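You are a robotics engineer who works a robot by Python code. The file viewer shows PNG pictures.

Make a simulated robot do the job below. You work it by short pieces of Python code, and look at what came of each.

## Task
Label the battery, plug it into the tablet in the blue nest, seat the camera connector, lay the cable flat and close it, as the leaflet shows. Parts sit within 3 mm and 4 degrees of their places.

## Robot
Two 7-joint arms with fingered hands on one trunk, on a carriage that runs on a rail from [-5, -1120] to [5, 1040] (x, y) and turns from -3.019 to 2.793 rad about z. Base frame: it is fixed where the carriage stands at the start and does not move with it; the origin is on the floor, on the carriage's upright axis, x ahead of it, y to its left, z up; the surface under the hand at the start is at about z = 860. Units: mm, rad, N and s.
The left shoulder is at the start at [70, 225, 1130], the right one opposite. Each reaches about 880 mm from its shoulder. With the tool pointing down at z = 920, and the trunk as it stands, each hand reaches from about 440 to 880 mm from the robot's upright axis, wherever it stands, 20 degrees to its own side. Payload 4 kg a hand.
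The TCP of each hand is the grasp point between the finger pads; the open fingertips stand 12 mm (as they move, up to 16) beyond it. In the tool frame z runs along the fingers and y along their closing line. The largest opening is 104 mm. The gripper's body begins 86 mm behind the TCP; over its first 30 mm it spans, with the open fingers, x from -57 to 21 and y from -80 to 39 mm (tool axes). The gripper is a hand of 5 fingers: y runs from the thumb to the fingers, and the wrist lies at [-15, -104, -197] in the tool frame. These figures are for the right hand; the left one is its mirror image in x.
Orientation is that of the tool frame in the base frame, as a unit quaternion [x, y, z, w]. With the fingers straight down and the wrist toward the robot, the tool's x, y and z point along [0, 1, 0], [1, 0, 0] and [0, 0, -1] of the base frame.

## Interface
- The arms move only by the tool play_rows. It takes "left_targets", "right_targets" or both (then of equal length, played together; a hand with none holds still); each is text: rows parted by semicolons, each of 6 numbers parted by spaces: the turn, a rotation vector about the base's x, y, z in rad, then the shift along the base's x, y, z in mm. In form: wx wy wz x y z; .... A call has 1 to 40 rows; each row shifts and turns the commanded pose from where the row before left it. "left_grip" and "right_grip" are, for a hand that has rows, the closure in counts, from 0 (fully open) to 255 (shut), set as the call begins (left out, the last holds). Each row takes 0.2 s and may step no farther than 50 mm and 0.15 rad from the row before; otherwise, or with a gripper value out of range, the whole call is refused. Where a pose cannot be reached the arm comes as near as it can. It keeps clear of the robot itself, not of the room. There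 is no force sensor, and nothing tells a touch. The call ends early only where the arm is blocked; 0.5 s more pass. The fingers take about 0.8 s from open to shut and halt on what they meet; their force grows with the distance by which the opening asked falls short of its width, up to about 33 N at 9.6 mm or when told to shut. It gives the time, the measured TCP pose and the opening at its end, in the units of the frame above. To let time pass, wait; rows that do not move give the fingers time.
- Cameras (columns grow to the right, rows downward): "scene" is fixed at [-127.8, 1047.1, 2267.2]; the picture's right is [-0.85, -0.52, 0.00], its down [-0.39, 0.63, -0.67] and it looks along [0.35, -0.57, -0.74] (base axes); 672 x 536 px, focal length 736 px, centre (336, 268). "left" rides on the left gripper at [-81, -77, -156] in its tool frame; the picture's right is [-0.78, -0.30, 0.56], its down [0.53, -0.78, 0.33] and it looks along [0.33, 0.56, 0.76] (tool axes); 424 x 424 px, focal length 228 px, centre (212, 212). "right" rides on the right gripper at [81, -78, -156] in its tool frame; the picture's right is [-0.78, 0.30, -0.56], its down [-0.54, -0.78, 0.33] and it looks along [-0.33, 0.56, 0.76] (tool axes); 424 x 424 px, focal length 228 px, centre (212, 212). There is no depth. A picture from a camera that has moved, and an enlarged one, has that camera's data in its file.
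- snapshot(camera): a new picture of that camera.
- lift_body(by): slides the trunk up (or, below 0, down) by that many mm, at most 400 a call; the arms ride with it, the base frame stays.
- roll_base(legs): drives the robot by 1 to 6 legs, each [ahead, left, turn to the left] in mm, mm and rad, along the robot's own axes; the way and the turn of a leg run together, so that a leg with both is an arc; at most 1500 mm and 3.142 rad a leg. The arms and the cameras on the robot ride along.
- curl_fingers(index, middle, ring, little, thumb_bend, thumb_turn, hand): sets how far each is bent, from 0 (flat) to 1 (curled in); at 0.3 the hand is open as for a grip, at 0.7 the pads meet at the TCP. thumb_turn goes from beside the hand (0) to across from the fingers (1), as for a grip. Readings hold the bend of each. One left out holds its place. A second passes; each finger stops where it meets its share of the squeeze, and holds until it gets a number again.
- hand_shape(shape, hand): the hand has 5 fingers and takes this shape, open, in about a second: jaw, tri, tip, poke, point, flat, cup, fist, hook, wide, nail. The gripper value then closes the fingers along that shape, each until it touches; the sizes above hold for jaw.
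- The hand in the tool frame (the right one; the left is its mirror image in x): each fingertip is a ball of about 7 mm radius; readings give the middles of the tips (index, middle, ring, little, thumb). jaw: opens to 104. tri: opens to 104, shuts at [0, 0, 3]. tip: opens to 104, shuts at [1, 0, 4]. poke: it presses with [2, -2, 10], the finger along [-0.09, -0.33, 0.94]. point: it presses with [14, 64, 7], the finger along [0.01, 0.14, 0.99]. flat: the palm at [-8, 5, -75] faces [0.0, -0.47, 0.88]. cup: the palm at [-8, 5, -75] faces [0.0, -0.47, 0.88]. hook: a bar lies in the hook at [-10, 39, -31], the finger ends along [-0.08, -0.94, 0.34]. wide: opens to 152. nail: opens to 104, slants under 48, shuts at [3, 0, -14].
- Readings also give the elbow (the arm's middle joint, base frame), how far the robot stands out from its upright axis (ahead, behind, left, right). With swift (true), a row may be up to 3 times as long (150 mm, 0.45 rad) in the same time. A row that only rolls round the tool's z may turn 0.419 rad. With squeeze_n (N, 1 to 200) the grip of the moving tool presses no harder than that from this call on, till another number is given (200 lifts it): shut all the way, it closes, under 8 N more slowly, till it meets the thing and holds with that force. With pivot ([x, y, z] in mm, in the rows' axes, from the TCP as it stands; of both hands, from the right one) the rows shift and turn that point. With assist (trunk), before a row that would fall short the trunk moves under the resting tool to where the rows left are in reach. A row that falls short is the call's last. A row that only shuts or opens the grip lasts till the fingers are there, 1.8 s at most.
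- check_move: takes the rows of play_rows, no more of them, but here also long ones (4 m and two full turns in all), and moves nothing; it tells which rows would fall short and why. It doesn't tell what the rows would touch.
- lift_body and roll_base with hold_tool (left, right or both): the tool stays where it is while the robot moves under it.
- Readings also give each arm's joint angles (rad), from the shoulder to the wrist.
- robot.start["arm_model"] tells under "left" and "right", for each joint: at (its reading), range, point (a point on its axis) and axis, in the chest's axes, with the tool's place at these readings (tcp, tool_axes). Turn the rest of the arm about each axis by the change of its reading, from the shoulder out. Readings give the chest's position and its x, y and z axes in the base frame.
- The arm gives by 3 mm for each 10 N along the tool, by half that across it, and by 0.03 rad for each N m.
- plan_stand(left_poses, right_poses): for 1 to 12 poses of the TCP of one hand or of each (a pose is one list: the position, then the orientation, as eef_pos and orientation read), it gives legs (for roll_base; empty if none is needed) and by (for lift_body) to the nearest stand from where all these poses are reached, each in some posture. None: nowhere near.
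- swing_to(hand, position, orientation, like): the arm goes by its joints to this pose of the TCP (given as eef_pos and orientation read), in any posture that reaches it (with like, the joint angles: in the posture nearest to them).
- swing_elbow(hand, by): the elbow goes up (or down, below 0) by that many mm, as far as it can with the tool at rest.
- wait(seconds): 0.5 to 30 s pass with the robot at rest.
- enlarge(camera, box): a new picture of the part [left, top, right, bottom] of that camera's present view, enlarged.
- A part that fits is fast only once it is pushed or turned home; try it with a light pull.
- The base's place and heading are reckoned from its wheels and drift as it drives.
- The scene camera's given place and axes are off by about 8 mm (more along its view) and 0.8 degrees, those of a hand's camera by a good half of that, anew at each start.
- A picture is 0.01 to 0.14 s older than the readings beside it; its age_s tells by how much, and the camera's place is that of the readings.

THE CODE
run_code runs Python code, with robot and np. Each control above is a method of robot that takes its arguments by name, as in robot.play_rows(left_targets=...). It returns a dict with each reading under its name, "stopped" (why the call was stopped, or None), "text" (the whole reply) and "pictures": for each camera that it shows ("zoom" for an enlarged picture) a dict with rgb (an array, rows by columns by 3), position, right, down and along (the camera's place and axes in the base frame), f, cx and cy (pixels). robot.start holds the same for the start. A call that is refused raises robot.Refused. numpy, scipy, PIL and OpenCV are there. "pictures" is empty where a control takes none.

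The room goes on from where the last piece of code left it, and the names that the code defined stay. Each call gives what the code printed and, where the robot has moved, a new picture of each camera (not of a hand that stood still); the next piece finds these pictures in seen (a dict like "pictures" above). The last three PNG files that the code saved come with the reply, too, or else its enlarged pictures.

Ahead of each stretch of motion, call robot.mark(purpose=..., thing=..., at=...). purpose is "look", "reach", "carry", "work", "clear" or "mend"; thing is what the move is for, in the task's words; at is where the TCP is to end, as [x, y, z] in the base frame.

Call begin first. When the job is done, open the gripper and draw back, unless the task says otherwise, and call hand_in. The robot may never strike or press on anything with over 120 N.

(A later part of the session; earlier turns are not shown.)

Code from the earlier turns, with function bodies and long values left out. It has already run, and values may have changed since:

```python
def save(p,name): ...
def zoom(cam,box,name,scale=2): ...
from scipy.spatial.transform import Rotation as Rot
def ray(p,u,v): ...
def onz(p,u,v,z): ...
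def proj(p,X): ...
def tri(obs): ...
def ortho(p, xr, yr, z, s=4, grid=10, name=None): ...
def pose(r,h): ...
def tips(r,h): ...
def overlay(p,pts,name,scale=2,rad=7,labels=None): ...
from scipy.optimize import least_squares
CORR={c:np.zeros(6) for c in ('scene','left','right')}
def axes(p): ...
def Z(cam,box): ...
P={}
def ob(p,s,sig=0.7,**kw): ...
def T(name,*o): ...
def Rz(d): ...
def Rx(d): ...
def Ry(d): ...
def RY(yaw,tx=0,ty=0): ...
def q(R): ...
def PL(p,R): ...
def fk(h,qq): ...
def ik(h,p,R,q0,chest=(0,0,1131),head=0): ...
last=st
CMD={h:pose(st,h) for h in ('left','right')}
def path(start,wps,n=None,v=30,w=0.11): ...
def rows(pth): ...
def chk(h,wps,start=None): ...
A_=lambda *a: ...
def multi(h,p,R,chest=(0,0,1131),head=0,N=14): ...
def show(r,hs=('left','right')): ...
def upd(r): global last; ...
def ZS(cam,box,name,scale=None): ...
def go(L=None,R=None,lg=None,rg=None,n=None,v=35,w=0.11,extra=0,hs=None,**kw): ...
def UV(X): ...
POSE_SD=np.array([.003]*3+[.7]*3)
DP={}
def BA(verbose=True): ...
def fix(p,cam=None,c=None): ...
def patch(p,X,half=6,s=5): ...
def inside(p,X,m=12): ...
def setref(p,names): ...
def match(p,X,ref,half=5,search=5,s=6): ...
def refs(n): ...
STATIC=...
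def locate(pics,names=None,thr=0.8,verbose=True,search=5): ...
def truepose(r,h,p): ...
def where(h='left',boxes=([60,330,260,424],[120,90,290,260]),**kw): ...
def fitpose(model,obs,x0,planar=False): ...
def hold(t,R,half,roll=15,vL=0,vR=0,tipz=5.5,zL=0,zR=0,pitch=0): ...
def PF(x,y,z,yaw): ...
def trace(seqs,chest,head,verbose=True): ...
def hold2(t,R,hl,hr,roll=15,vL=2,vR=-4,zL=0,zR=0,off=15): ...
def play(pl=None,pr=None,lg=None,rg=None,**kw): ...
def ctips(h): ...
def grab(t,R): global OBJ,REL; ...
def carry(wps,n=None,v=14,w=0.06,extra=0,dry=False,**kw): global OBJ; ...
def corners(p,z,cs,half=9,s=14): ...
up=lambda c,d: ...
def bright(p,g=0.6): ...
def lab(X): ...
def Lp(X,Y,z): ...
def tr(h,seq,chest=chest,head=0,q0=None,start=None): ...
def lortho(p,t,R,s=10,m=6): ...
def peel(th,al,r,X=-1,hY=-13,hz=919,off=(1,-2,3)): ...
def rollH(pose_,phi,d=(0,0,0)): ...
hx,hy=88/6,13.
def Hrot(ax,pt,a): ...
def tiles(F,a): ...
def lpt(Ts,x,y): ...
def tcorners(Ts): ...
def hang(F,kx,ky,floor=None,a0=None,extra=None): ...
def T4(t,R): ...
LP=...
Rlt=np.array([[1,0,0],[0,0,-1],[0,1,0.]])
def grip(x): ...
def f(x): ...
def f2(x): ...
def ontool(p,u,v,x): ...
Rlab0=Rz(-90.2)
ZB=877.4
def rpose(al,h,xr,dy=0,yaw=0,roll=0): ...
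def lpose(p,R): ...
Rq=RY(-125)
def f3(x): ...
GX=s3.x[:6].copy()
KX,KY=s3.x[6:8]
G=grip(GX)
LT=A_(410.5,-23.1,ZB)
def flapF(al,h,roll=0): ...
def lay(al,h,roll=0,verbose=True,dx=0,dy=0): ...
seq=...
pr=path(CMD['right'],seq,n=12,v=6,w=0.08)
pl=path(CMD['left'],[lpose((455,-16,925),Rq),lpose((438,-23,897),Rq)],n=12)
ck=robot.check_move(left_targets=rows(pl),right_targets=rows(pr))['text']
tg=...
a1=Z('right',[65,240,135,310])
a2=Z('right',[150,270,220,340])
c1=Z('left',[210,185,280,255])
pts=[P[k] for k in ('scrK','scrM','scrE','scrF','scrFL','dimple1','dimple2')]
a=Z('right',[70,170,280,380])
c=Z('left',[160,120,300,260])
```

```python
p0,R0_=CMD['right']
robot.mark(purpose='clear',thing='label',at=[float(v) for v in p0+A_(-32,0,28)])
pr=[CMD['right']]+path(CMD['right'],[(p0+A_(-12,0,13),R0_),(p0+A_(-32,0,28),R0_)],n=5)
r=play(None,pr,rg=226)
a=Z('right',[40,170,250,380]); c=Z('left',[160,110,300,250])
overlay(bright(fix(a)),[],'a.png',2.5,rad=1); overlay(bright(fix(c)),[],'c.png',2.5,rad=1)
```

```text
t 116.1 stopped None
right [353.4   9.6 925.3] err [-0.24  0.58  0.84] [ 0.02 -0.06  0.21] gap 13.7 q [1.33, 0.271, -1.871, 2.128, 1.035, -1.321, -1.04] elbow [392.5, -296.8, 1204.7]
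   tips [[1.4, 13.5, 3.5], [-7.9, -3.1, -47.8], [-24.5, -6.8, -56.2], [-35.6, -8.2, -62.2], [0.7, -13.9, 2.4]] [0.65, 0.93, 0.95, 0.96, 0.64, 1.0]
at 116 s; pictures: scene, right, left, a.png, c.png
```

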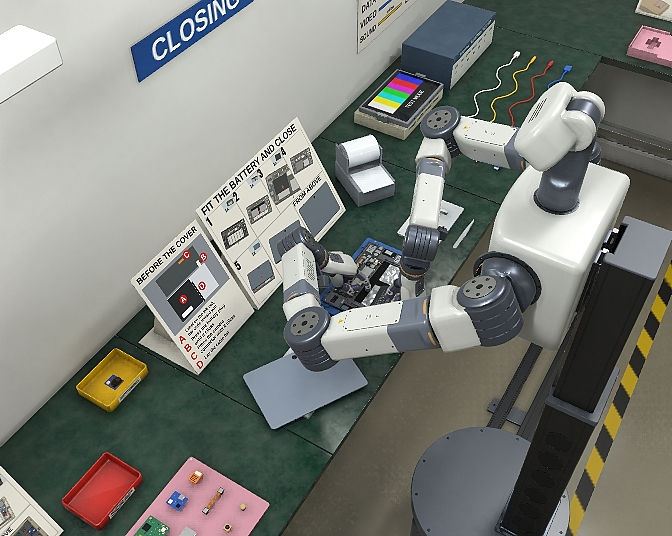

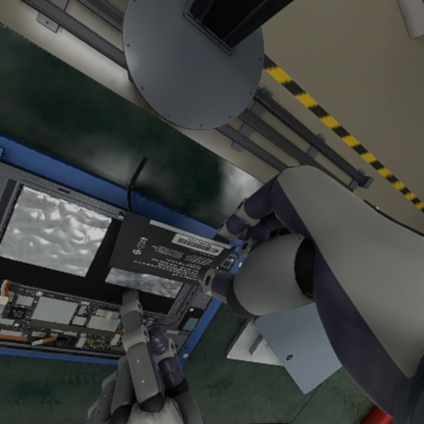

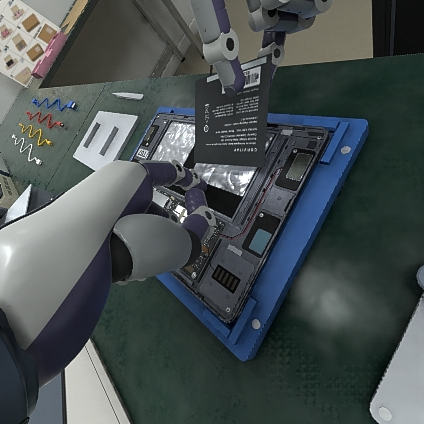

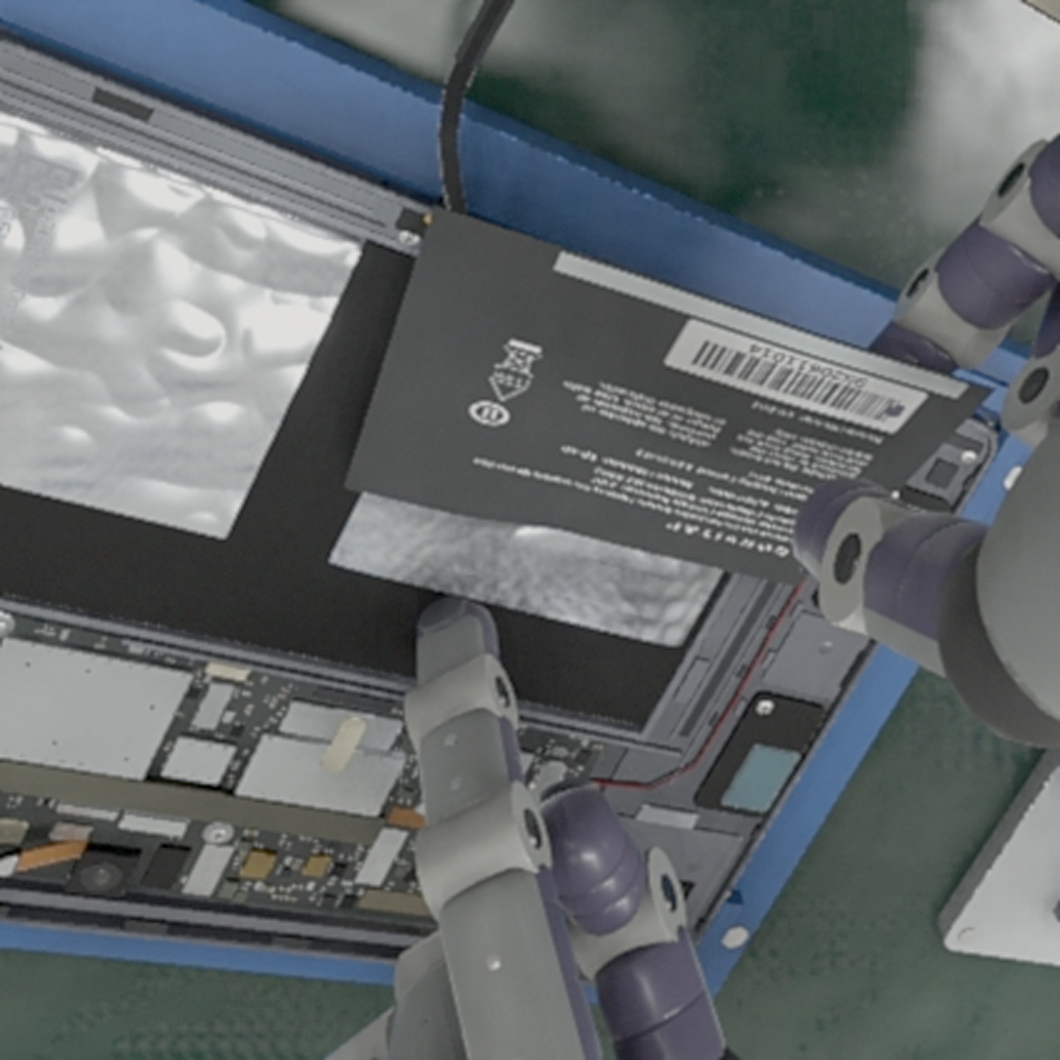

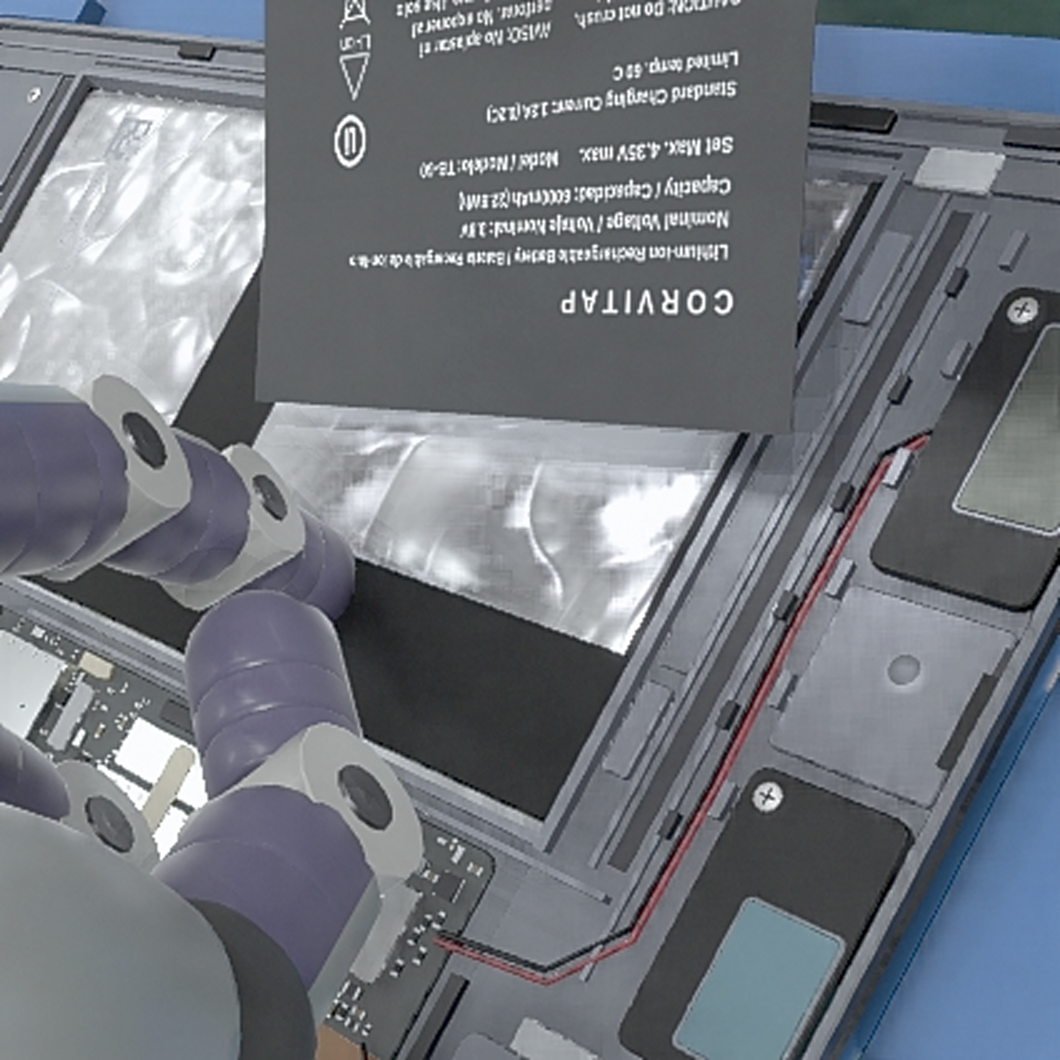

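```python
print(last['text'])
a1=Z('right',[100,200,180,280]); a2=Z('right',[175,220,255,300]); c1=Z('left',[185,55,305,175])
locate([Z('right',[0,230,130,360]),Z('right',[130,260,230,360]),Z('right',[0,130,130,260])],search=9,thr=0.7)
locate([Z('left',[190,230,300,340]),Z('left',[270,110,380,220]),Z('left',[200,170,300,270])],search=7)
overlay(bright(fix(a1)),[],'a.png',2.5); overlay(bright(fix(a2)),[],'b.png',2.5); overlay(bright(fix(c1)),[],'c.png',2.5)
```

```text
time_s: 116.1
left_eef_pos: [483.8, 18.8, 883.1]
left_orientation: [0.953, -0.303, -0.002, 0.006]
left_finger_gap: 95.9
left_shape: point
left_bend: [0.29, 1.0, 1.0, 1.0, 1.0, 0.87]
left_fingertips: [[-13.0, 61.4, 0.2], [10.5, -6.6, -56.3], [24.7, -9.9, -62.6], [37.1, -9.2, -66.9], [-16.8, 31.0, -26.1]]
left_joint angles: [1.089, 0.396, -1.449, 1.318, 1.819, -1.241, -1.428]
left_elbow: [354.5, 337.0, 1141.6]
right_eef_pos: [353.4, 9.6, 925.3]
right_orientation: [-0.595, 0.718, -0.228, 0.282]
right_finger_gap: 13.7
right_shape: tip
right_bend: [0.65, 0.93, 0.95, 0.96, 0.64, 1.0]
right_fingertips: [[1.4, 13.5, 3.5], [-7.9, -3.1, -47.8], [-24.5, -6.8, -56.2], [-35.6, -8.2, -62.2], [0.7, -13.9, 2.4]]
right_joint angles: [1.33, 0.271, -1.871, 2.128, 1.035, -1.321, -1.04]
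right_elbow: [392.5, -296.8, 1204.7]
right joints allow a turn about the tool's z of: [4.014, -1.571]
trunk travel left (down, up): [-785.0, 155.0]
robot x, y, heading: [1.9, 1.1, 0.0]
stands out: [619.0, 228.0, 1261.0, 1340.0]
chest position: [-0.9, -0.7, 1288.7]
chest axes: [[1.0, 0.0, 0.0006], [0.0, 1.0, 0.0001], [-0.0006, -0.0001, 1.0]]
5 pts [('scrF', 2.0), ('scrM', 1.7), ('ndotFL', 1.6), ('scrFL', 20.2), ('scrI', 62.3)] [ 1.37 -0.32  1.68] [ 4.97  7.88 -3.62]
8 pts [('ndotFL', 1.7), ('scrFL', 0.6), ('scrK', 0.1), ('dimple1', 0.7), ('dimple2', 0.7), ('dimple3', 1.6), ('ndotNL', 0.5), ('dimple2', 1.0)] [ 0.06  0.33 -0.26] [0.34 0.27 0.26]
at 116 s; pictures: a.png, b.png, c.png
```

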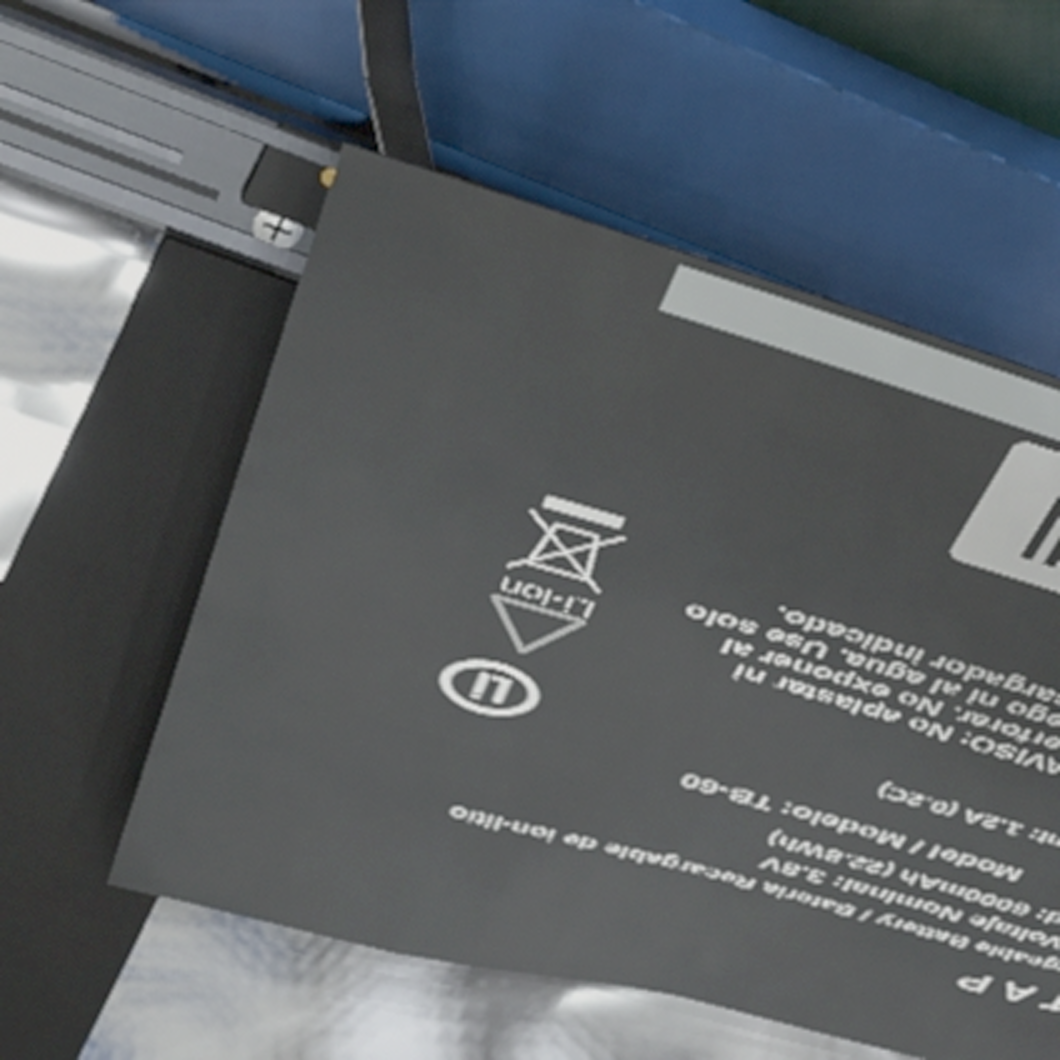

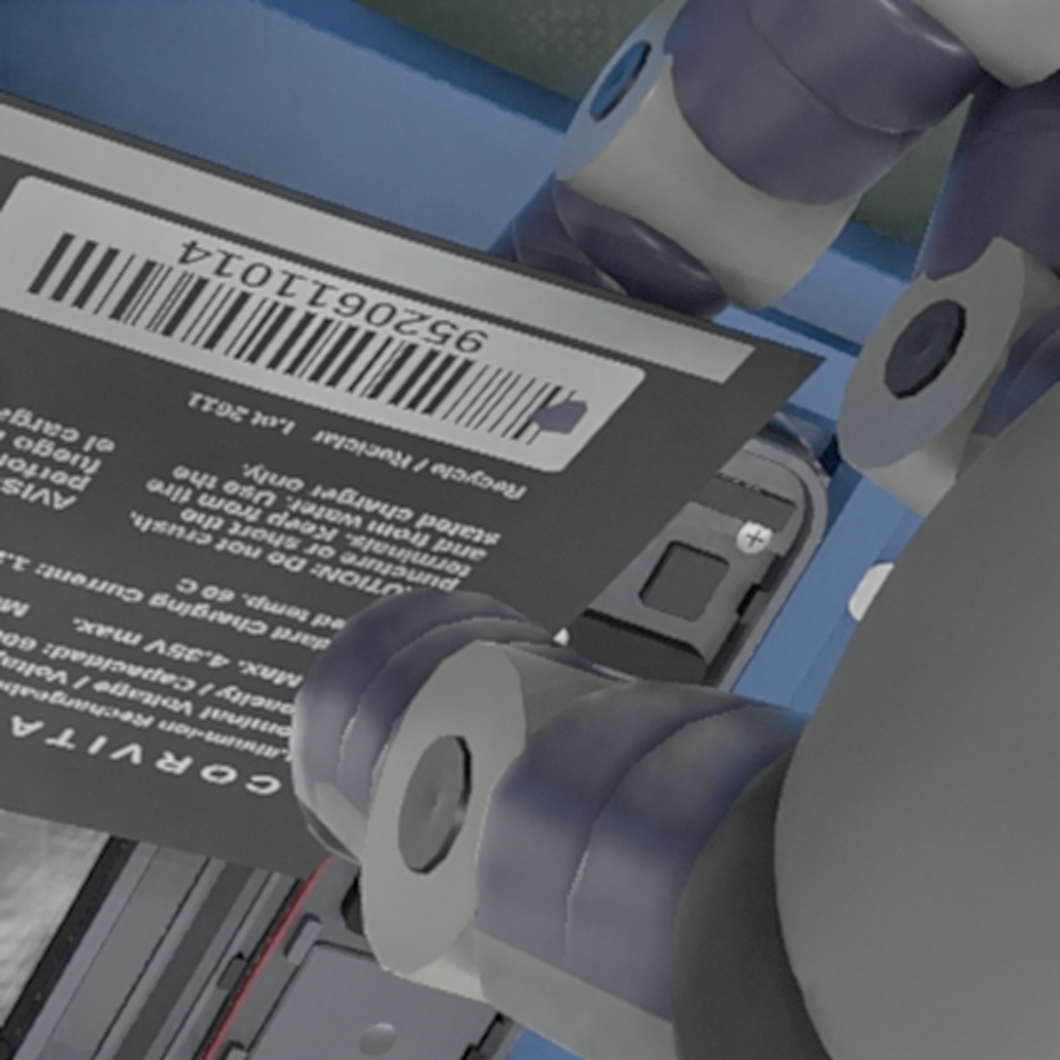

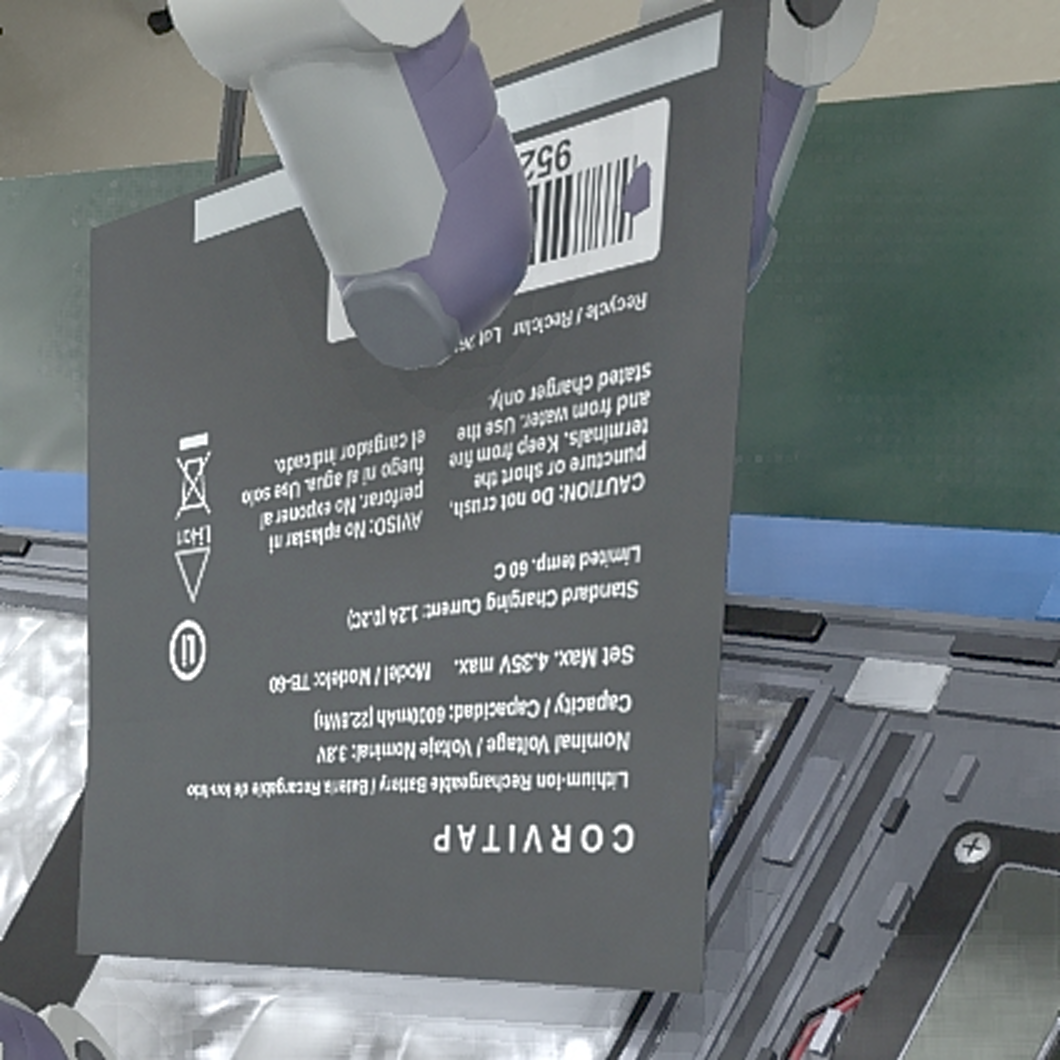

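```python
DP.pop(('right',tuple(np.round(a1['position'],1))),None)
print({k:P[k] for k in STATIC if k.startswith('scr')})
m={'lab2':T('lab2',(a1,2.5,108,884),(c1,2.5,77,954)),'lab3':T('lab3',(a1,2.5,343,144),(c1,2.5,90,228)),'li':T('li',(a1,2.5,490,688),(c1,2.5,187,650)),
'st1':T('st1',(a2,2.5,756,347),(c1,2.5,722,10)),'st2':T('st2',(a1,2.5,680,264),(c1,2.5,194,200)),'dot':T('dot',(a2,2.5,562,416),(c1,2.5,638,188)),'C':T('C',(a2,2.5,262,785),(c1,2.5,622,838))}
LP['dot']=(-31.5,-26); LP['C']=(-34.6,26.2)
def f4(x):
    R=Rlab0@Rot.from_euler('ZYX',x[3:6],degrees=True).as_matrix(); Ts=tiles(T4(x[:3]-R@A_(-31.5,-26,0),R),np.radians(x[6:14]))
    return np.concatenate([lpt(Ts,*LP[n])-v for n,v in m.items()]+[(proj(fix(c1),lpt(Ts,-44,39))-A_(701,994)/2.5)/3,(proj(fix(a2),lpt(Ts,-44,-39))-A_(827,358)/2.5)/3,x[9:14]/5])
s4=least_squares(f4,np.r_[m['dot'],0,0,-40,np.zeros(8)]); print(s4.x,s4.fun.round(1))
x=s4.x; R=Rlab0@Rot.from_euler('ZYX',x[3:6],degrees=True).as_matrix(); F4=T4(x[:3]-R@A_(-31.5,-26,0),R); Ts=tiles(F4,np.radians(x[6:14]))
print({n:lpt(Ts,*LP[n]).round(1) for n in ('lab1','lab2','lab3','lab4')})
print('model',np.degrees(hang(F4,KX,KY,floor=ZB)))
G4=np.linalg.inv(T4(*CMD['right']))@F4; print(np.degrees(Rot.from_matrix(G4[:3,:3]@Rlt.T).as_rotvec()),GX[3:], 'tip in flap frame',(np.linalg.inv(G4)@np.r_[last['right_fingertips'][0],1])[:3],'before',(np.linalg.inv(G)@A_(1.1,2.6,4.2,1))[:3])
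```

```text
{'scrA': array([ 365.91, -169.4 ,  878.05]), 'scrB': array([ 373.06, -148.44,  876.96]), 'scrC': array([ 408.98, -158.03,  878.98]), 'scrD': array([ 437.  , -157.69,  878.84]), 'scrE': array([ 475.2 , -130.82,  876.43]), 'scrF': array([458.37, -95.88, 876.31]), 'scrG': array([459.02,  -9.75, 876.31]), 'scrFL': array([508.15,  12.97, 876.3 ]), 'scrFR': array([ 507.21, -130.06,  876.34]), 'scrM': array([494.73, -46.91, 876.36]), 'scrJ': array([369.22,  57.7 , 878.12]), 'scrK': array([511.24,  56.28, 878.11]), 'scrN': array([383.14,  45.45, 878.6 ]), 'scrH': array([367.15, -44.33, 877.69]), 'scrI': array([366.93, -63.32, 878.31])}
lab2 [415.09 -54.14 878.34] [0.4 0.4]
lab3 [347.52 -66.02 915.91] [0.65 0.65]
li [384.21 -41.36 895.77] [0.61 0.61]
st1 [339.66  16.68 925.84] [0.88 0.88]
st2 [346.45 -48.14 917.68] [0.78 0.78]
dot [350.31  11.36 919.55] [0.8 0.8]
C [394.66  21.72 893.1 ] [0.69 0.69]
[350.68  10.88 918.86   7.63   4.44 -31.31   2.13   4.29  -1.83   0.44  -0.    -0.    -0.47   1.17] [-0.4  0.2  0.1 -0.2  0.4  0.2 -0.1  0.3  0.3 -0.2  0.6 -0.1 -0.2  0.3  0.   0.4 -0.5 -0.7  0.4  0.1  0.3  0.3 -0.9 -1.1  0.3  0.1 -0.  -0.  -0.1
  0.2]
{'lab1': array([404.9,  33. , 888. ]), 'lab2': array([414.7, -53.9, 878.5]), 'lab3': array([347.4, -65.6, 916.1]), 'lab4': array([338.1,  21.3, 926.6])}
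model [-1.92  2.64 -0.66 -1.09  1.11 -1.08  1.11  3.39]
[ 15.09  -9.78 -12.28] [  3.59   0.11 -10.89] tip in flap frame [-31.   -26.86  -7.64] before [-31.33 -24.51  -6.15]
at 116 s; pictures: none, as the robot has not moved
```

```python
robot.mark(purpose='mend',thing='label',at=[388.,5.,895.])
Rq2=Ry(14)@RY(-125)
print(Rq2[:,2]); tr('left',[lpose((440,-22,925),Rq2),lpose((411,-24,875),Rq2)])
pl=path(CMD['left'],[lpose((437,-23,890),Rq),lpose((446,-22,920),Rq2)],n=6)
r=play(pl,[CMD['right']]*7,rg=255,squeeze_n=10)
```

```text
[-0.24  0.   -0.97]
   l [ 1.13  0.3  -1.4   1.1   1.99 -1.48 -1.43] 0.0 0.52 [ 370.  308. 1153.]
   l [ 1.02  0.32 -1.39  1.14  1.91 -1.42 -1.44] 0.0 0.53 [ 353.  312. 1121.]
t 117.8 stopped None
left [493.4  19.2 914.1] err [-0.18 -1.58 -1.77] [-0.32 -0.05 -0.15] gap 95.9 q [1.141, 0.283, -1.421, 1.045, 2.012, -1.482, -1.468] elbow [370.6, 299.5, 1154.0]
   tips [[-13.0, 61.4, 0.2], [10.5, -6.6, -56.3], [24.7, -9.9, -62.6], [37.1, -9.2, -66.9], [-16.8, 31.0, -26.1]] [0.29, 1.0, 1.0, 1.0, 1.0, 0.87]
right [353.6   9.6 925.3] err [-0.04  0.58  0.84] [ 0.02 -0.06  0.21] gap 0.0 q [1.33, 0.271, -1.871, 2.129, 1.033, -1.321, -1.038] elbow [393.1, -300.0, 1203.8]
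   tips [[1.8, 1.4, 3.8], [-7.9, -2.8, -55.4], [-25.6, -7.3, -62.1], [-35.6, -7.9, -67.9], [-1.7, -7.3, 2.1]] [0.7, 0.98, 0.99, 1.0, 0.7, 1.0]
at 118 s; pictures: scene, right, left
```

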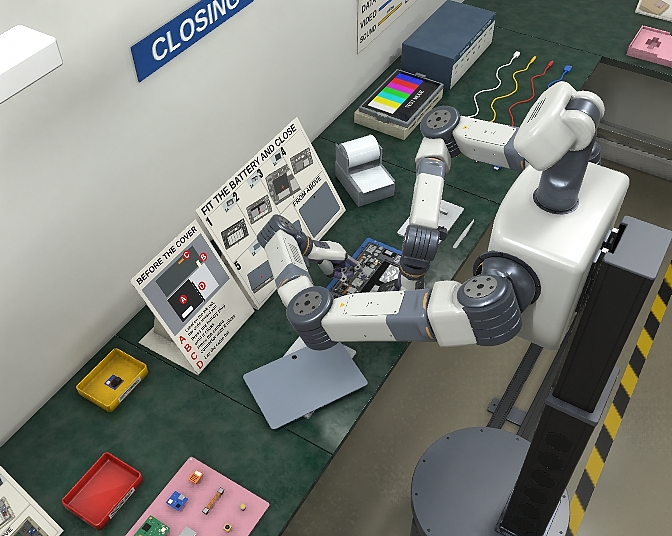

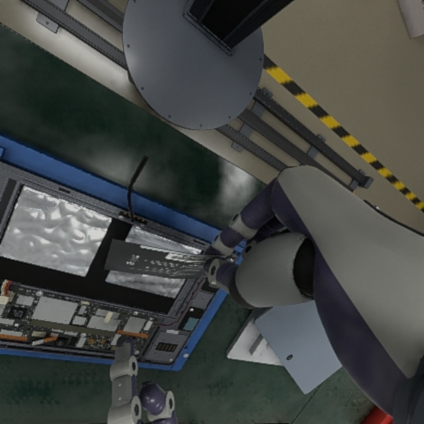

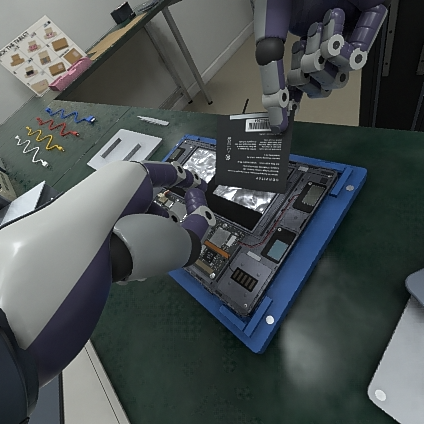

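```python
locate([Z('left',[190,230,300,340]),Z('left',[270,150,380,260]),Z('left',[200,170,300,270])],search=7)
a1=Z('right',[95,205,185,295]); a2=Z('right',[40,260,220,400]); c1=Z('left',[205,100,305,200])
pts=[P[k] for k in STATIC if k in P]
overlay(bright(fix(a1)),pts,'a.png',2.5,rad=1); overlay(bright(fix(a2)),pts,'b.png',2.5,rad=1); overlay(bright(fix(c1)),[],'c.png',2.5)
print({k:(proj(fix(a2),P[k])*2.5).round() for k in STATIC if k in P and inside(fix(a2),P[k])})
```

```text
7 pts [('ndotFL', 1.7), ('scrFL', 1.9), ('dimple1', 0.2), ('dimple2', 0.6), ('dimple3', 1.1), ('ndotNL', 0.8), ('dimple2', 3.9)] [ 0.17  0.1  -0.3 ] [-0.09  0.46  0.71]
{'ndotFL': array([852., 680.]), 'scrG': array([558., 430.]), 'scrFL': array([563., 661.]), 'scrM': array([250., 558.]), 'scrK': array([765., 706.]), 'dimple1': array([673., 663.]), 'dimple2': array([721., 583.]), 'dimple3': array([804., 596.])}
at 118 s; pictures: a.png, b.png, c.png
```

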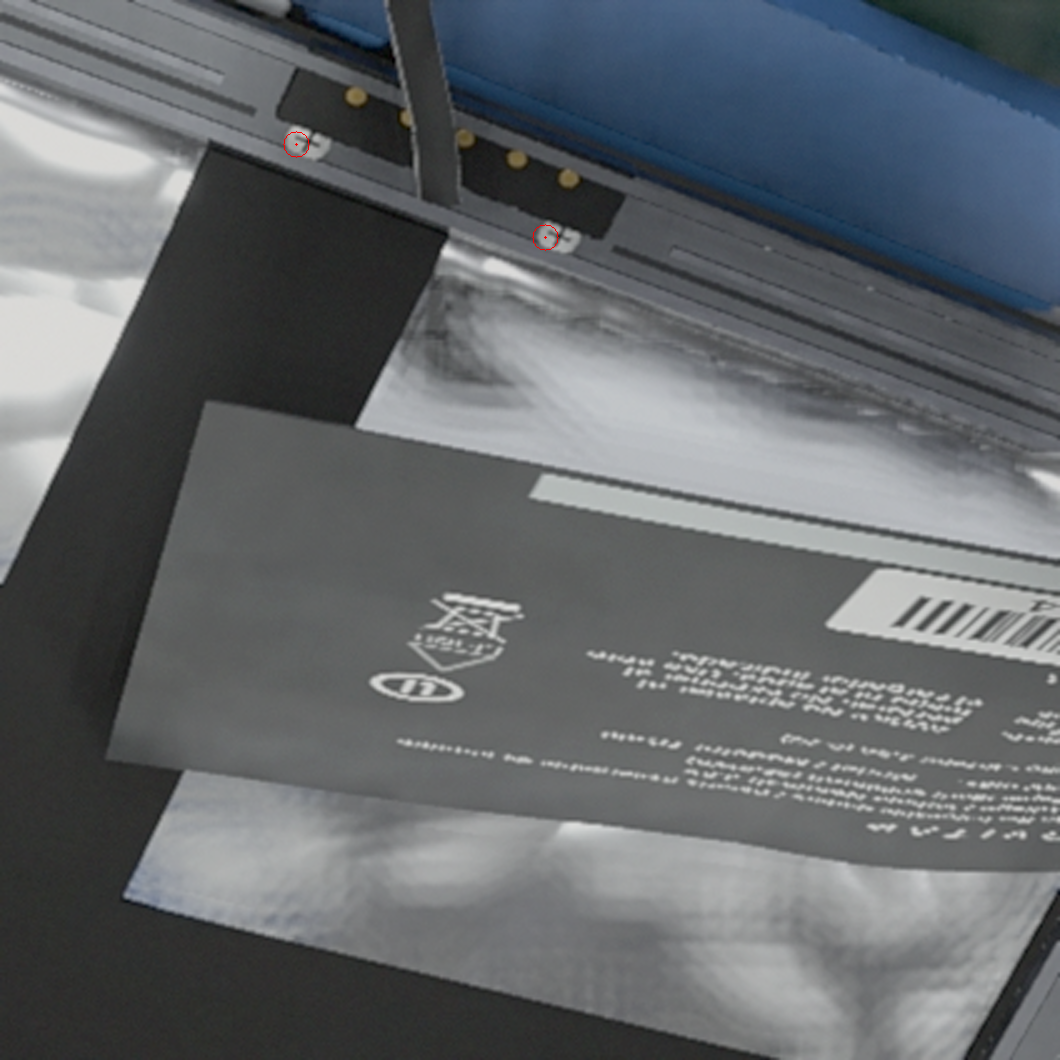

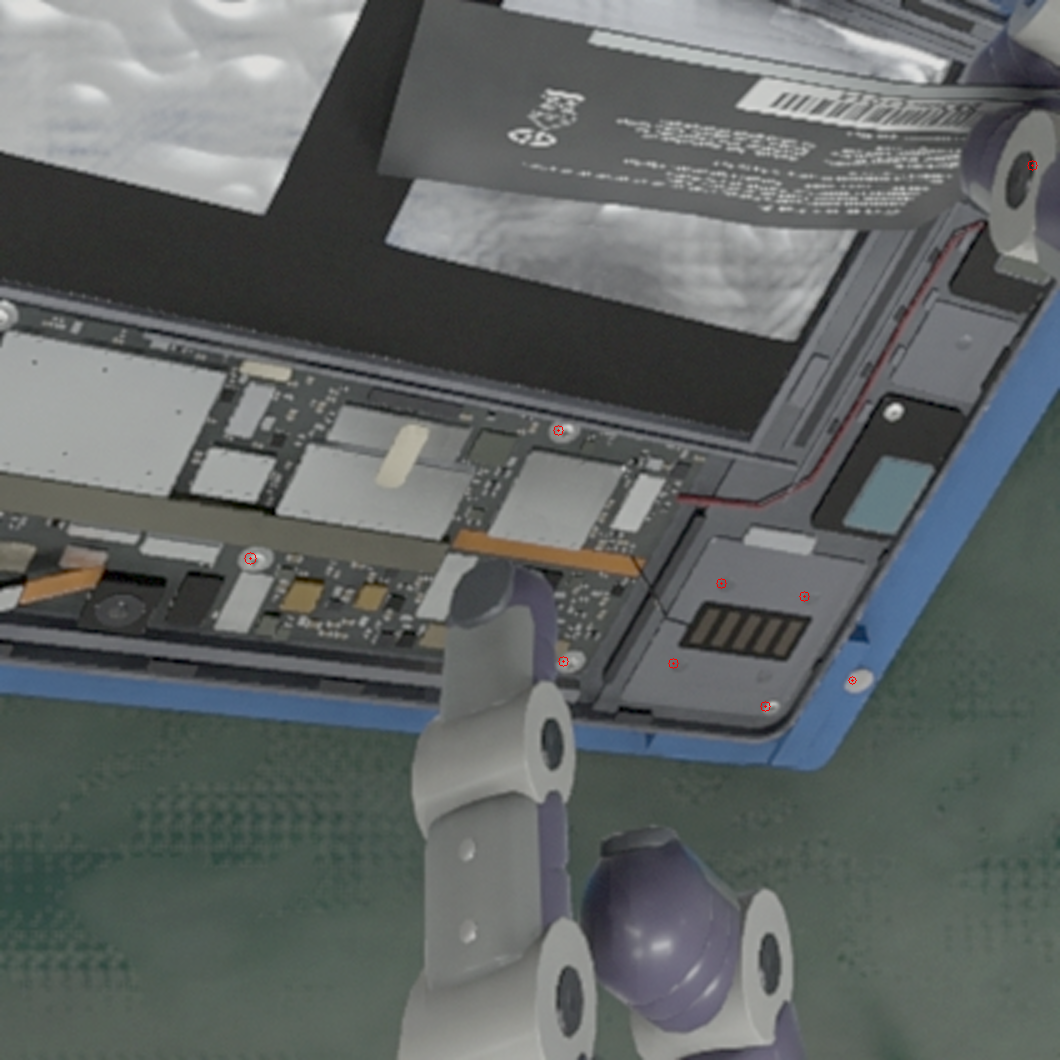

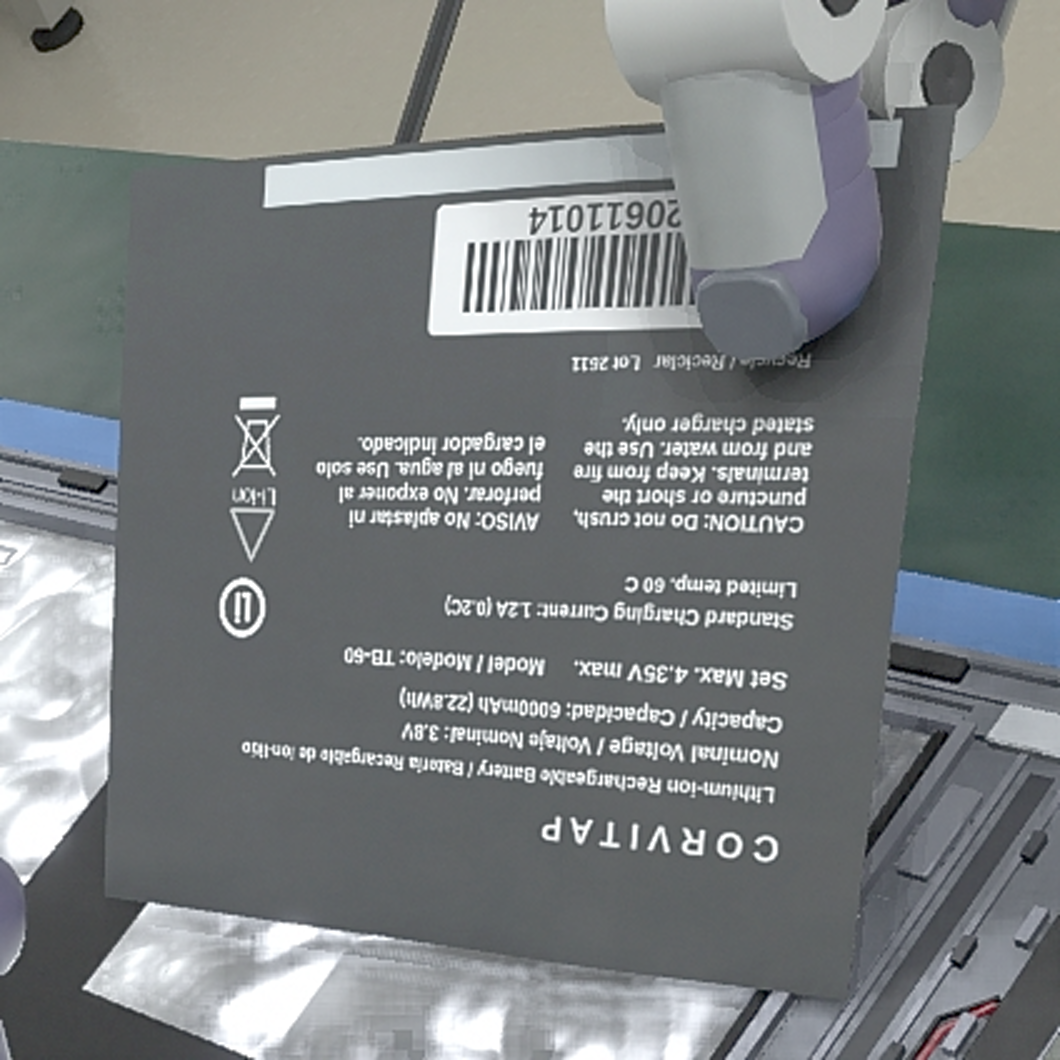

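```python
def mlocate(obs):
    p0=obs[0][0]; c0=CORR[p0['cam']]
    def f(d): return np.concatenate([(proj(fix(p,c=c0+d),P[n])-np.array(uv)/s)/0.6 for p,s,dd in obs for n,uv in dd.items()]+[d/(POSE_SD*2)])
    s=least_squares(f,np.zeros(6),loss='soft_l1',x_scale=POSE_SD); DP[(p0['cam'],tuple(np.round(p0['position'],1)))]=s.x; print(np.degrees(s.x[:3]),s.x[3:],s.fun.round(1))
mlocate([(a1,2.5,{'scrI':(308,143),'scrH':(558,237)}),(a2,2.5,{'scrG':(564,431),'scrM':(255,559),'scrFL':(570,662),'scrK':(771,706),'ndotFL':(858,681)})])
a3=Z('right',[175,220,245,290])
m={'lab2':T('lab2',(a1,2.5,105,759),(c1,2.5,104,897)),'lab3':T('lab3',(a1,2.5,205,400),(c1,2.5,132,168)),'li':T('li',(a1,2.5,417,687),(c1,2.5,242,607)),
'st2':T('st2',(a1,2.5,541,474),(c1,2.5,265,166)),'bcTR':T('bcTR',(a1,2.5,824,627),(c1,2.5,426,335))}
o2=[(fix(c1),{'lab1':(851,999),'lab4':(955,104),'st1':(903,118),'C':(765,850)})]
def f4(x):
    F=T4(*CMD['right'])@grip(x); Ts=tiles(F,np.radians(x[6:14]))
    return np.concatenate([lpt(Ts,*LP[n])-v for n,v in m.items()]+[(proj(p,lpt(Ts,*LP[n]))-np.array(uv)/2.5)/4 for p,d in o2 for n,uv in d.items()]+[(x[6:14]-np.degrees(aprior))/2.5,[(x[2]-GX[2])/1.5]])
aprior=np.radians([5,2,0,0,1,1,1,3])
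for it in range(3):
    s4=least_squares(f4,np.r_[GX,np.zeros(8)]); aprior=hang(T4(*CMD['right'])@grip(s4.x),KX,KY,floor=ZB)
print(s4.x,s4.fun.round(1),np.degrees(aprior))
Ts=tiles(T4(*CMD['right'])@grip(s4.x),np.radians(s4.x[6:14])); print({n:lpt(Ts,*LP[n]).round(1) for n in ('lab1','lab2','lab3','lab4')})
overlay(bright(fix(a3)),[lpt(Ts,*LP[n]) for n in ('lab1','lab4','st1')],'a.png',2.5,rad=1)
```

```text
[-0.05 -0.07  0.03] [-0.85 -0.08  0.58] [ 0.2  0.5 -0.2 -0.5 -0.2 -0.1  0.6  0.  -0.8 -0.1  0.1  0.3  0.2 -0.1 -0.1 -0.2  0.1 -0.6 -0.1  0.4]
lab2 [419.11 -57.21 878.14] [0.19 0.19]
lab3 [362.89 -68.31 931.69] [0.3 0.3]
li [392.65 -44.1  901.73] [0.26 0.26]
st2 [360.88 -50.49 931.69] [0.32 0.32]
bcTR [369.83 -27.24 920.85] [0.38 0.38]
[-32.02 -26.55  -0.67   2.84  -7.44 -23.55   0.61   5.64   1.44   2.16   0.81  -0.91   1.39   0.17] [-0.2 -0.1  0.2  0.2  0.2  0.  -0.   0.  -0.2 -0.   0.2 -0.   0.4 -0.1 -0.5 -0.3 -0.  -0.  -0.4  0.1 -0.3  0.   0.2 -0.   0.2  0.2 -0.1 -0.1  0.
  0.2 -0.   0.2] [-1.09  5.69  1.18  1.78  0.94 -0.91  0.94 -0.11]
{'lab1': array([402.4,  29. , 878.5]), 'lab2': array([419. , -57.3, 878.4]), 'lab3': array([363.1, -68.1, 931.7]), 'lab4': array([346.6,  18.2, 931.9])}
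at 118 s; pictures: a.png
```

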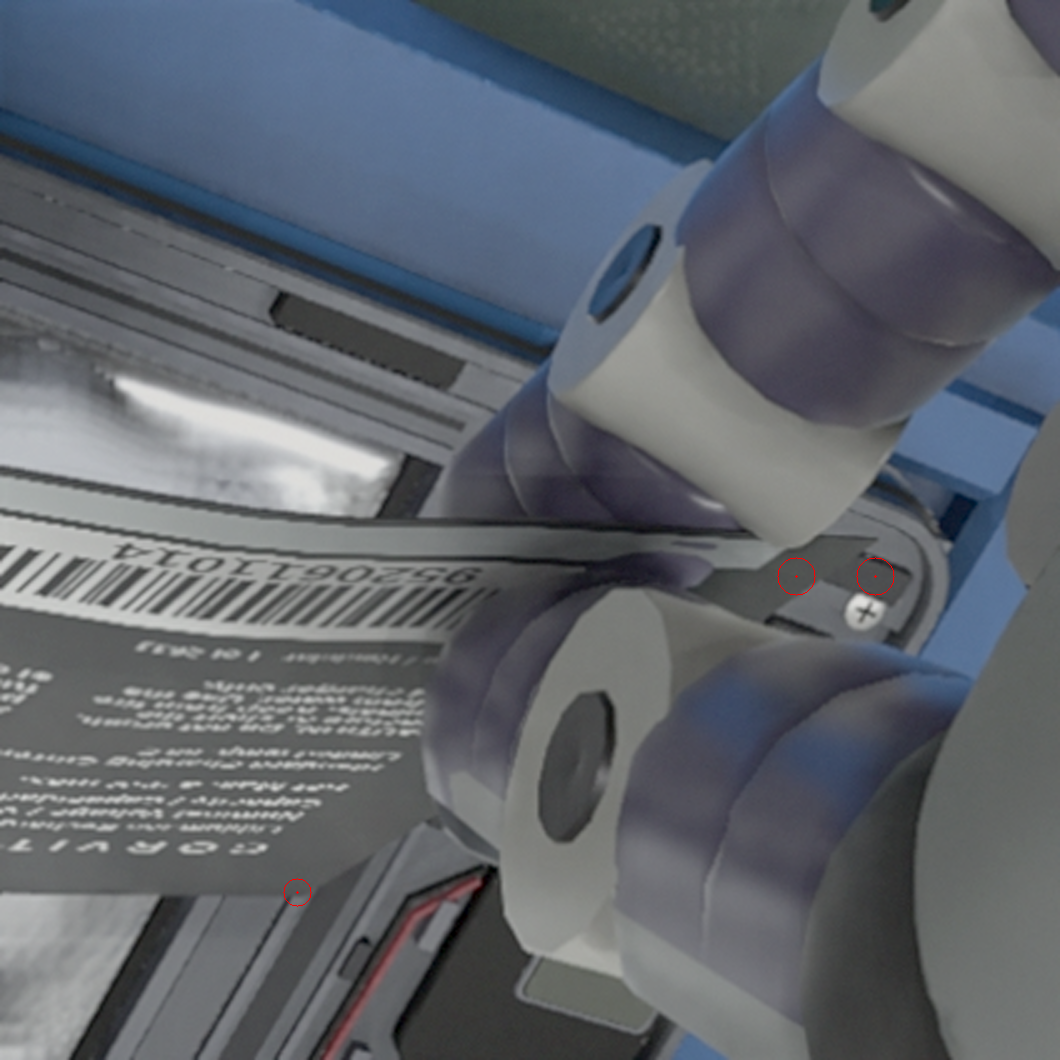

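```python
o2.append((fix(a3),{'lab4':(879,536),'lab1':(300,896)}))
aprior=np.radians([5,2,0,0,1,1,1,3])
for it in range(3):
    s4=least_squares(f4,np.r_[GX,np.zeros(8)]); aprior=hang(T4(*CMD['right'])@grip(s4.x),KX,KY,floor=ZB)
print(s4.x,s4.fun.round(1),np.degrees(aprior))
G5=grip(s4.x)
def flatF(th,ph,dx=0,dy=0,dz=0.3):
    C=T4(LT+A_(dx,dy,dz),Rlab0); return C@Hrot(1,A_(-hx,0,0),np.radians(ph))@Hrot(0,A_(0,-hy,0),np.radians(-th))
def hp(F): Hd=F@np.linalg.inv(G5); return Hd[:3,3],Hd[:3,:3]
for th,ph in ((45,25),(50,15),(55,10),(60,15),(65,8),(40,30)):
    p,R=hp(flatF(th,ph)); 
    pts={'idx':(1.8,1.4,3.8),'dip':(3,9,-10),'pip':(7,17,-35),'mcp':(12,35,-75),'thumb':(-1.7,-7.3,2.1),'thIP':(2,-19,-19),'thb':(0,-55,-65),'wrist':(-15,-104,-197),'cam':(81,-78,-156)}
    print(th,ph,p,{k:(p+R@A_(*v)).round(0).tolist() for k,v in pts.items()}); tr('right',[(p,R)])
```

```text
[-32.1  -26.3   -0.     7.95  -8.68 -23.33  -4.09   6.55   1.4    0.67   1.    -0.92   0.91  -0.53] [-0.3  0.1  0.2  0.1  0.1 -0.1  0.1  0.1  0.  -0.   0.1  0.   0.4 -0.1 -0.3 -0.2 -0.3  0.4 -0.3  0.5 -0.3 -0.  -0.  -0.8  0.3  0.  -0.  -0.1  0.1
 -0.  -0.   0.   0.  -0.   0.   0.7] [-6.01  6.3   1.47 -0.34  0.95 -0.92  0.95 -0.59]
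45 25 [384.49   4.46 895.75] {'idx': [385.0, 5.0, 891.0], 'dip': [371.0, 5.0, 899.0], 'pip': [349.0, 1.0, 914.0], 'mcp': [311.0, -1.0, 936.0], 'thumb': [392.0, 2.0, 898.0], 'thIP': [386.0, -13.0, 916.0], 'thb': [386.0, -44.0, 966.0], 'wrist': [351.0, -93.0, 1094.0], 'cam': [318.0, -141.0, 1003.0]}
   r [ 0.77  0.61 -1.36  2.09  0.97 -1.06 -1.37] 0.0 0.38 [ 275. -405. 1086.]
50 15 [385.5    7.11 894.32] {'idx': [386.0, 7.0, 890.0], 'dip': [372.0, 8.0, 898.0], 'pip': [352.0, 6.0, 915.0], 'mcp': [316.0, 7.0, 941.0], 'thumb': [393.0, 5.0, 896.0], 'thIP': [390.0, -7.0, 917.0], 'thb': [395.0, -28.0, 971.0], 'wrist': [372.0, -55.0, 1108.0], 'cam': [333.0, -119.0, 1030.0]}
   r [ 0.97  0.51 -1.5   2.    1.1  -1.18 -1.28] 0.0 0.39 [ 324. -373. 1117.]
55 10 [386.6    8.32 893.9 ] {'idx': [386.0, 8.0, 890.0], 'dip': [374.0, 10.0, 899.0], 'pip': [355.0, 9.0, 918.0], 'mcp': [321.0, 12.0, 946.0], 'thumb': [394.0, 6.0, 895.0], 'thIP': [393.0, -3.0, 917.0], 'thb': [403.0, -20.0, 972.0], 'wrist': [392.0, -35.0, 1113.0], 'cam': [349.0, -106.0, 1044.0]}
   r [ 1.06  0.44 -1.57  1.91  1.25 -1.22 -1.29] 0.0 0.39 [ 346. -352. 1137.]
60 15 [387.77   6.61 896.17] {'idx': [387.0, 6.0, 892.0], 'dip': [375.0, 7.0, 902.0], 'pip': [358.0, 4.0, 923.0], 'mcp': [327.0, 4.0, 954.0], 'thumb': [395.0, 5.0, 896.0], 'thIP': [396.0, -7.0, 918.0], 'thb': [411.0, -28.0, 970.0], 'wrist': [413.0, -56.0, 1109.0], 'cam': [365.0, -121.0, 1038.0]}
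   r [ 1.03  0.49 -1.5   1.88  1.38 -1.19 -1.43] 0.0 0.39 [ 336. -367. 1131.]
65 8 [389.03   8.63 895.  ] {'idx': [388.0, 8.0, 891.0], 'dip': [377.0, 10.0, 902.0], 'pip': [362.0, 9.0, 924.0], 'mcp': [334.0, 12.0, 958.0], 'thumb': [397.0, 7.0, 895.0], 'thIP': [400.0, -2.0, 917.0], 'thb': [419.0, -17.0, 970.0], 'wrist': [433.0, -27.0, 1111.0], 'cam': [381.0, -101.0, 1053.0]}
   r [ 1.12  0.39 -1.58  1.76  1.51 -1.26 -1.41] 0.0 0.4 [ 360. -337. 1151.]
40 30 [383.58   3.43 895.77] {'idx': [384.0, 4.0, 891.0], 'dip': [370.0, 5.0, 898.0], 'pip': [347.0, 0.0, 911.0], 'mcp': [307.0, -2.0, 930.0], 'thumb': [390.0, 0.0, 898.0], 'thIP': [383.0, -16.0, 915.0], 'thb': [378.0, -51.0, 961.0], 'wrist': [331.0, -109.0, 1081.0], 'cam': [304.0, -147.0, 984.0]}
   r [ 0.64  0.66 -1.29  2.14  0.83 -0.97 -1.38] 0.0 0.35 [ 243. -418. 1069.]
at 118 s; pictures: none, as the robot has not moved
```

```python
GX=s4.x[:6].copy(); G=G5
TH,PH=42,18
Ff=flatF(TH,PH); Tf=tiles(Ff,hang(Ff,KX,KY,floor=ZB)); print('free',{n:lpt(Tf,*LP[n]).round(1) for n in ('lab1','lab2','lab3')},lpt(Tf,0,0))
Tp=tiles(Ff,np.radians([TH,-PH,0,0,0,0,0,0])); print('flat',{n:lpt(Tp,*LP[n]).round(1) for n in ('lab1','lab2','lab3','lab4')},lpt(Tp,0,0))
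fin=hp(Ff); print(fin[0],fin[0]+fin[1]@A_(1.8,1.4,3.8))
def lay2(al,h,roll):
    F=flapF(al,h,roll); Ts=tiles(F,hang(F,KX,KY,floor=0)); r_=lpt(Ts,44,39); l=lpt(Ts,-44,39)
    Hd=T4(A_(LT[0]+39-r_[0],LT[1]-44-r_[1],ZB),np.eye(3))@F@np.linalg.inv(G); print(al,h,roll,(l-r_).round(1),r_[2].round(1),Hd[:3,3]); return Hd[:3,3],Hd[:3,:3]
s_=[lay2(22,44,-2),lay2(23,38,0),lay2(26,29,3),lay2(33,21,10),lay2(42,14,18)]
seq=[up(s_[0],(-22,0,6)),s_[0]]+s_[1:4]+[fin]
pr=path(CMD['right'],seq,n=16,v=8,w=0.08)
for p,R in pr[::2]:
    F=T4(p,R)@G; Ts=tiles(F,hang(F,KX,KY,floor=ZB)); print(p.round(),lpt(Ts,-44,39).round(1),lpt(Ts,44,39).round(1),lpt(Ts,44,-39).round(1))
```

```text
free {'lab1': array([449.6,  19.5, 886.4]), 'lab2': array([449.6, -67. , 877.5]), 'lab3': array([371.6, -67.1, 877.6])} [410.57 -23.04 877.41]
flat {'lab1': array([449.6,  19.3, 886.8]), 'lab2': array([449.3, -67.2, 877.7]), 'lab3': array([371.3, -67. , 877.7]), 'lab4': array([378.3,  14.2, 903.3])} [410.5 -23.1 877.7]
[383.94   6.78 893.39] [384.63   6.61 889.01]
22 44 -2 [ 5.2 87.4  4.8] 6.0 [394.34  11.54 921.31]
23 38 0 [ 3.8 87.5  5.8] -0.1 [392.57  10.55 915.45]
26 29 3 [-0.3 88.   2.9] -0.2 [385.64   9.58 906.75]
33 21 10 [-1.6 87.5  5.4] -0.3 [381.92   7.39 899.44]
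42 14 18 [ 0.1 86.5  8.9] 0.1 [383.9    6.75 893.24]
[354.   9. 924.] [400.9  28.7 877.4] [417.7 -57.5 877.4] [363.5 -68.  932.5]
[356.  10. 926.] [406.8  27.  881.5] [417.6 -60.  880.8] [360.8 -67.5 933.8]
[364.  11. 927.] [420.9  23.8 888.9] [422.5 -63.8 886.3] [359.9 -66.4 932.7]
[376.  12. 927.] [436.   20.3 894. ] [430.9 -67.1 889.2] [364.6 -65.4 930.3]
[394.  12. 923.] [453.9  20.3 889.5] [448.8 -67.1 884.7] [382.5 -65.4 925.7]
[388.  10. 909.] [450.3  20.8 880.4] [449.9 -67.1 877.2] [379.  -67.9 909.8]
[382.   8. 901.] [447.8  20.7 881.4] [449.6 -67.  877.1] [373.6 -69.6 893.9]
[382.   7. 896.] [448.4  20.2 884.5] [449.9 -66.6 877.2] [372.2 -68.7 882.5]
[384.   7. 893.] [449.6  19.5 886.4] [449.6 -67.  877.5] [371.6 -67.1 877.6]
at 118 s; pictures: none, as the robot has not moved
```

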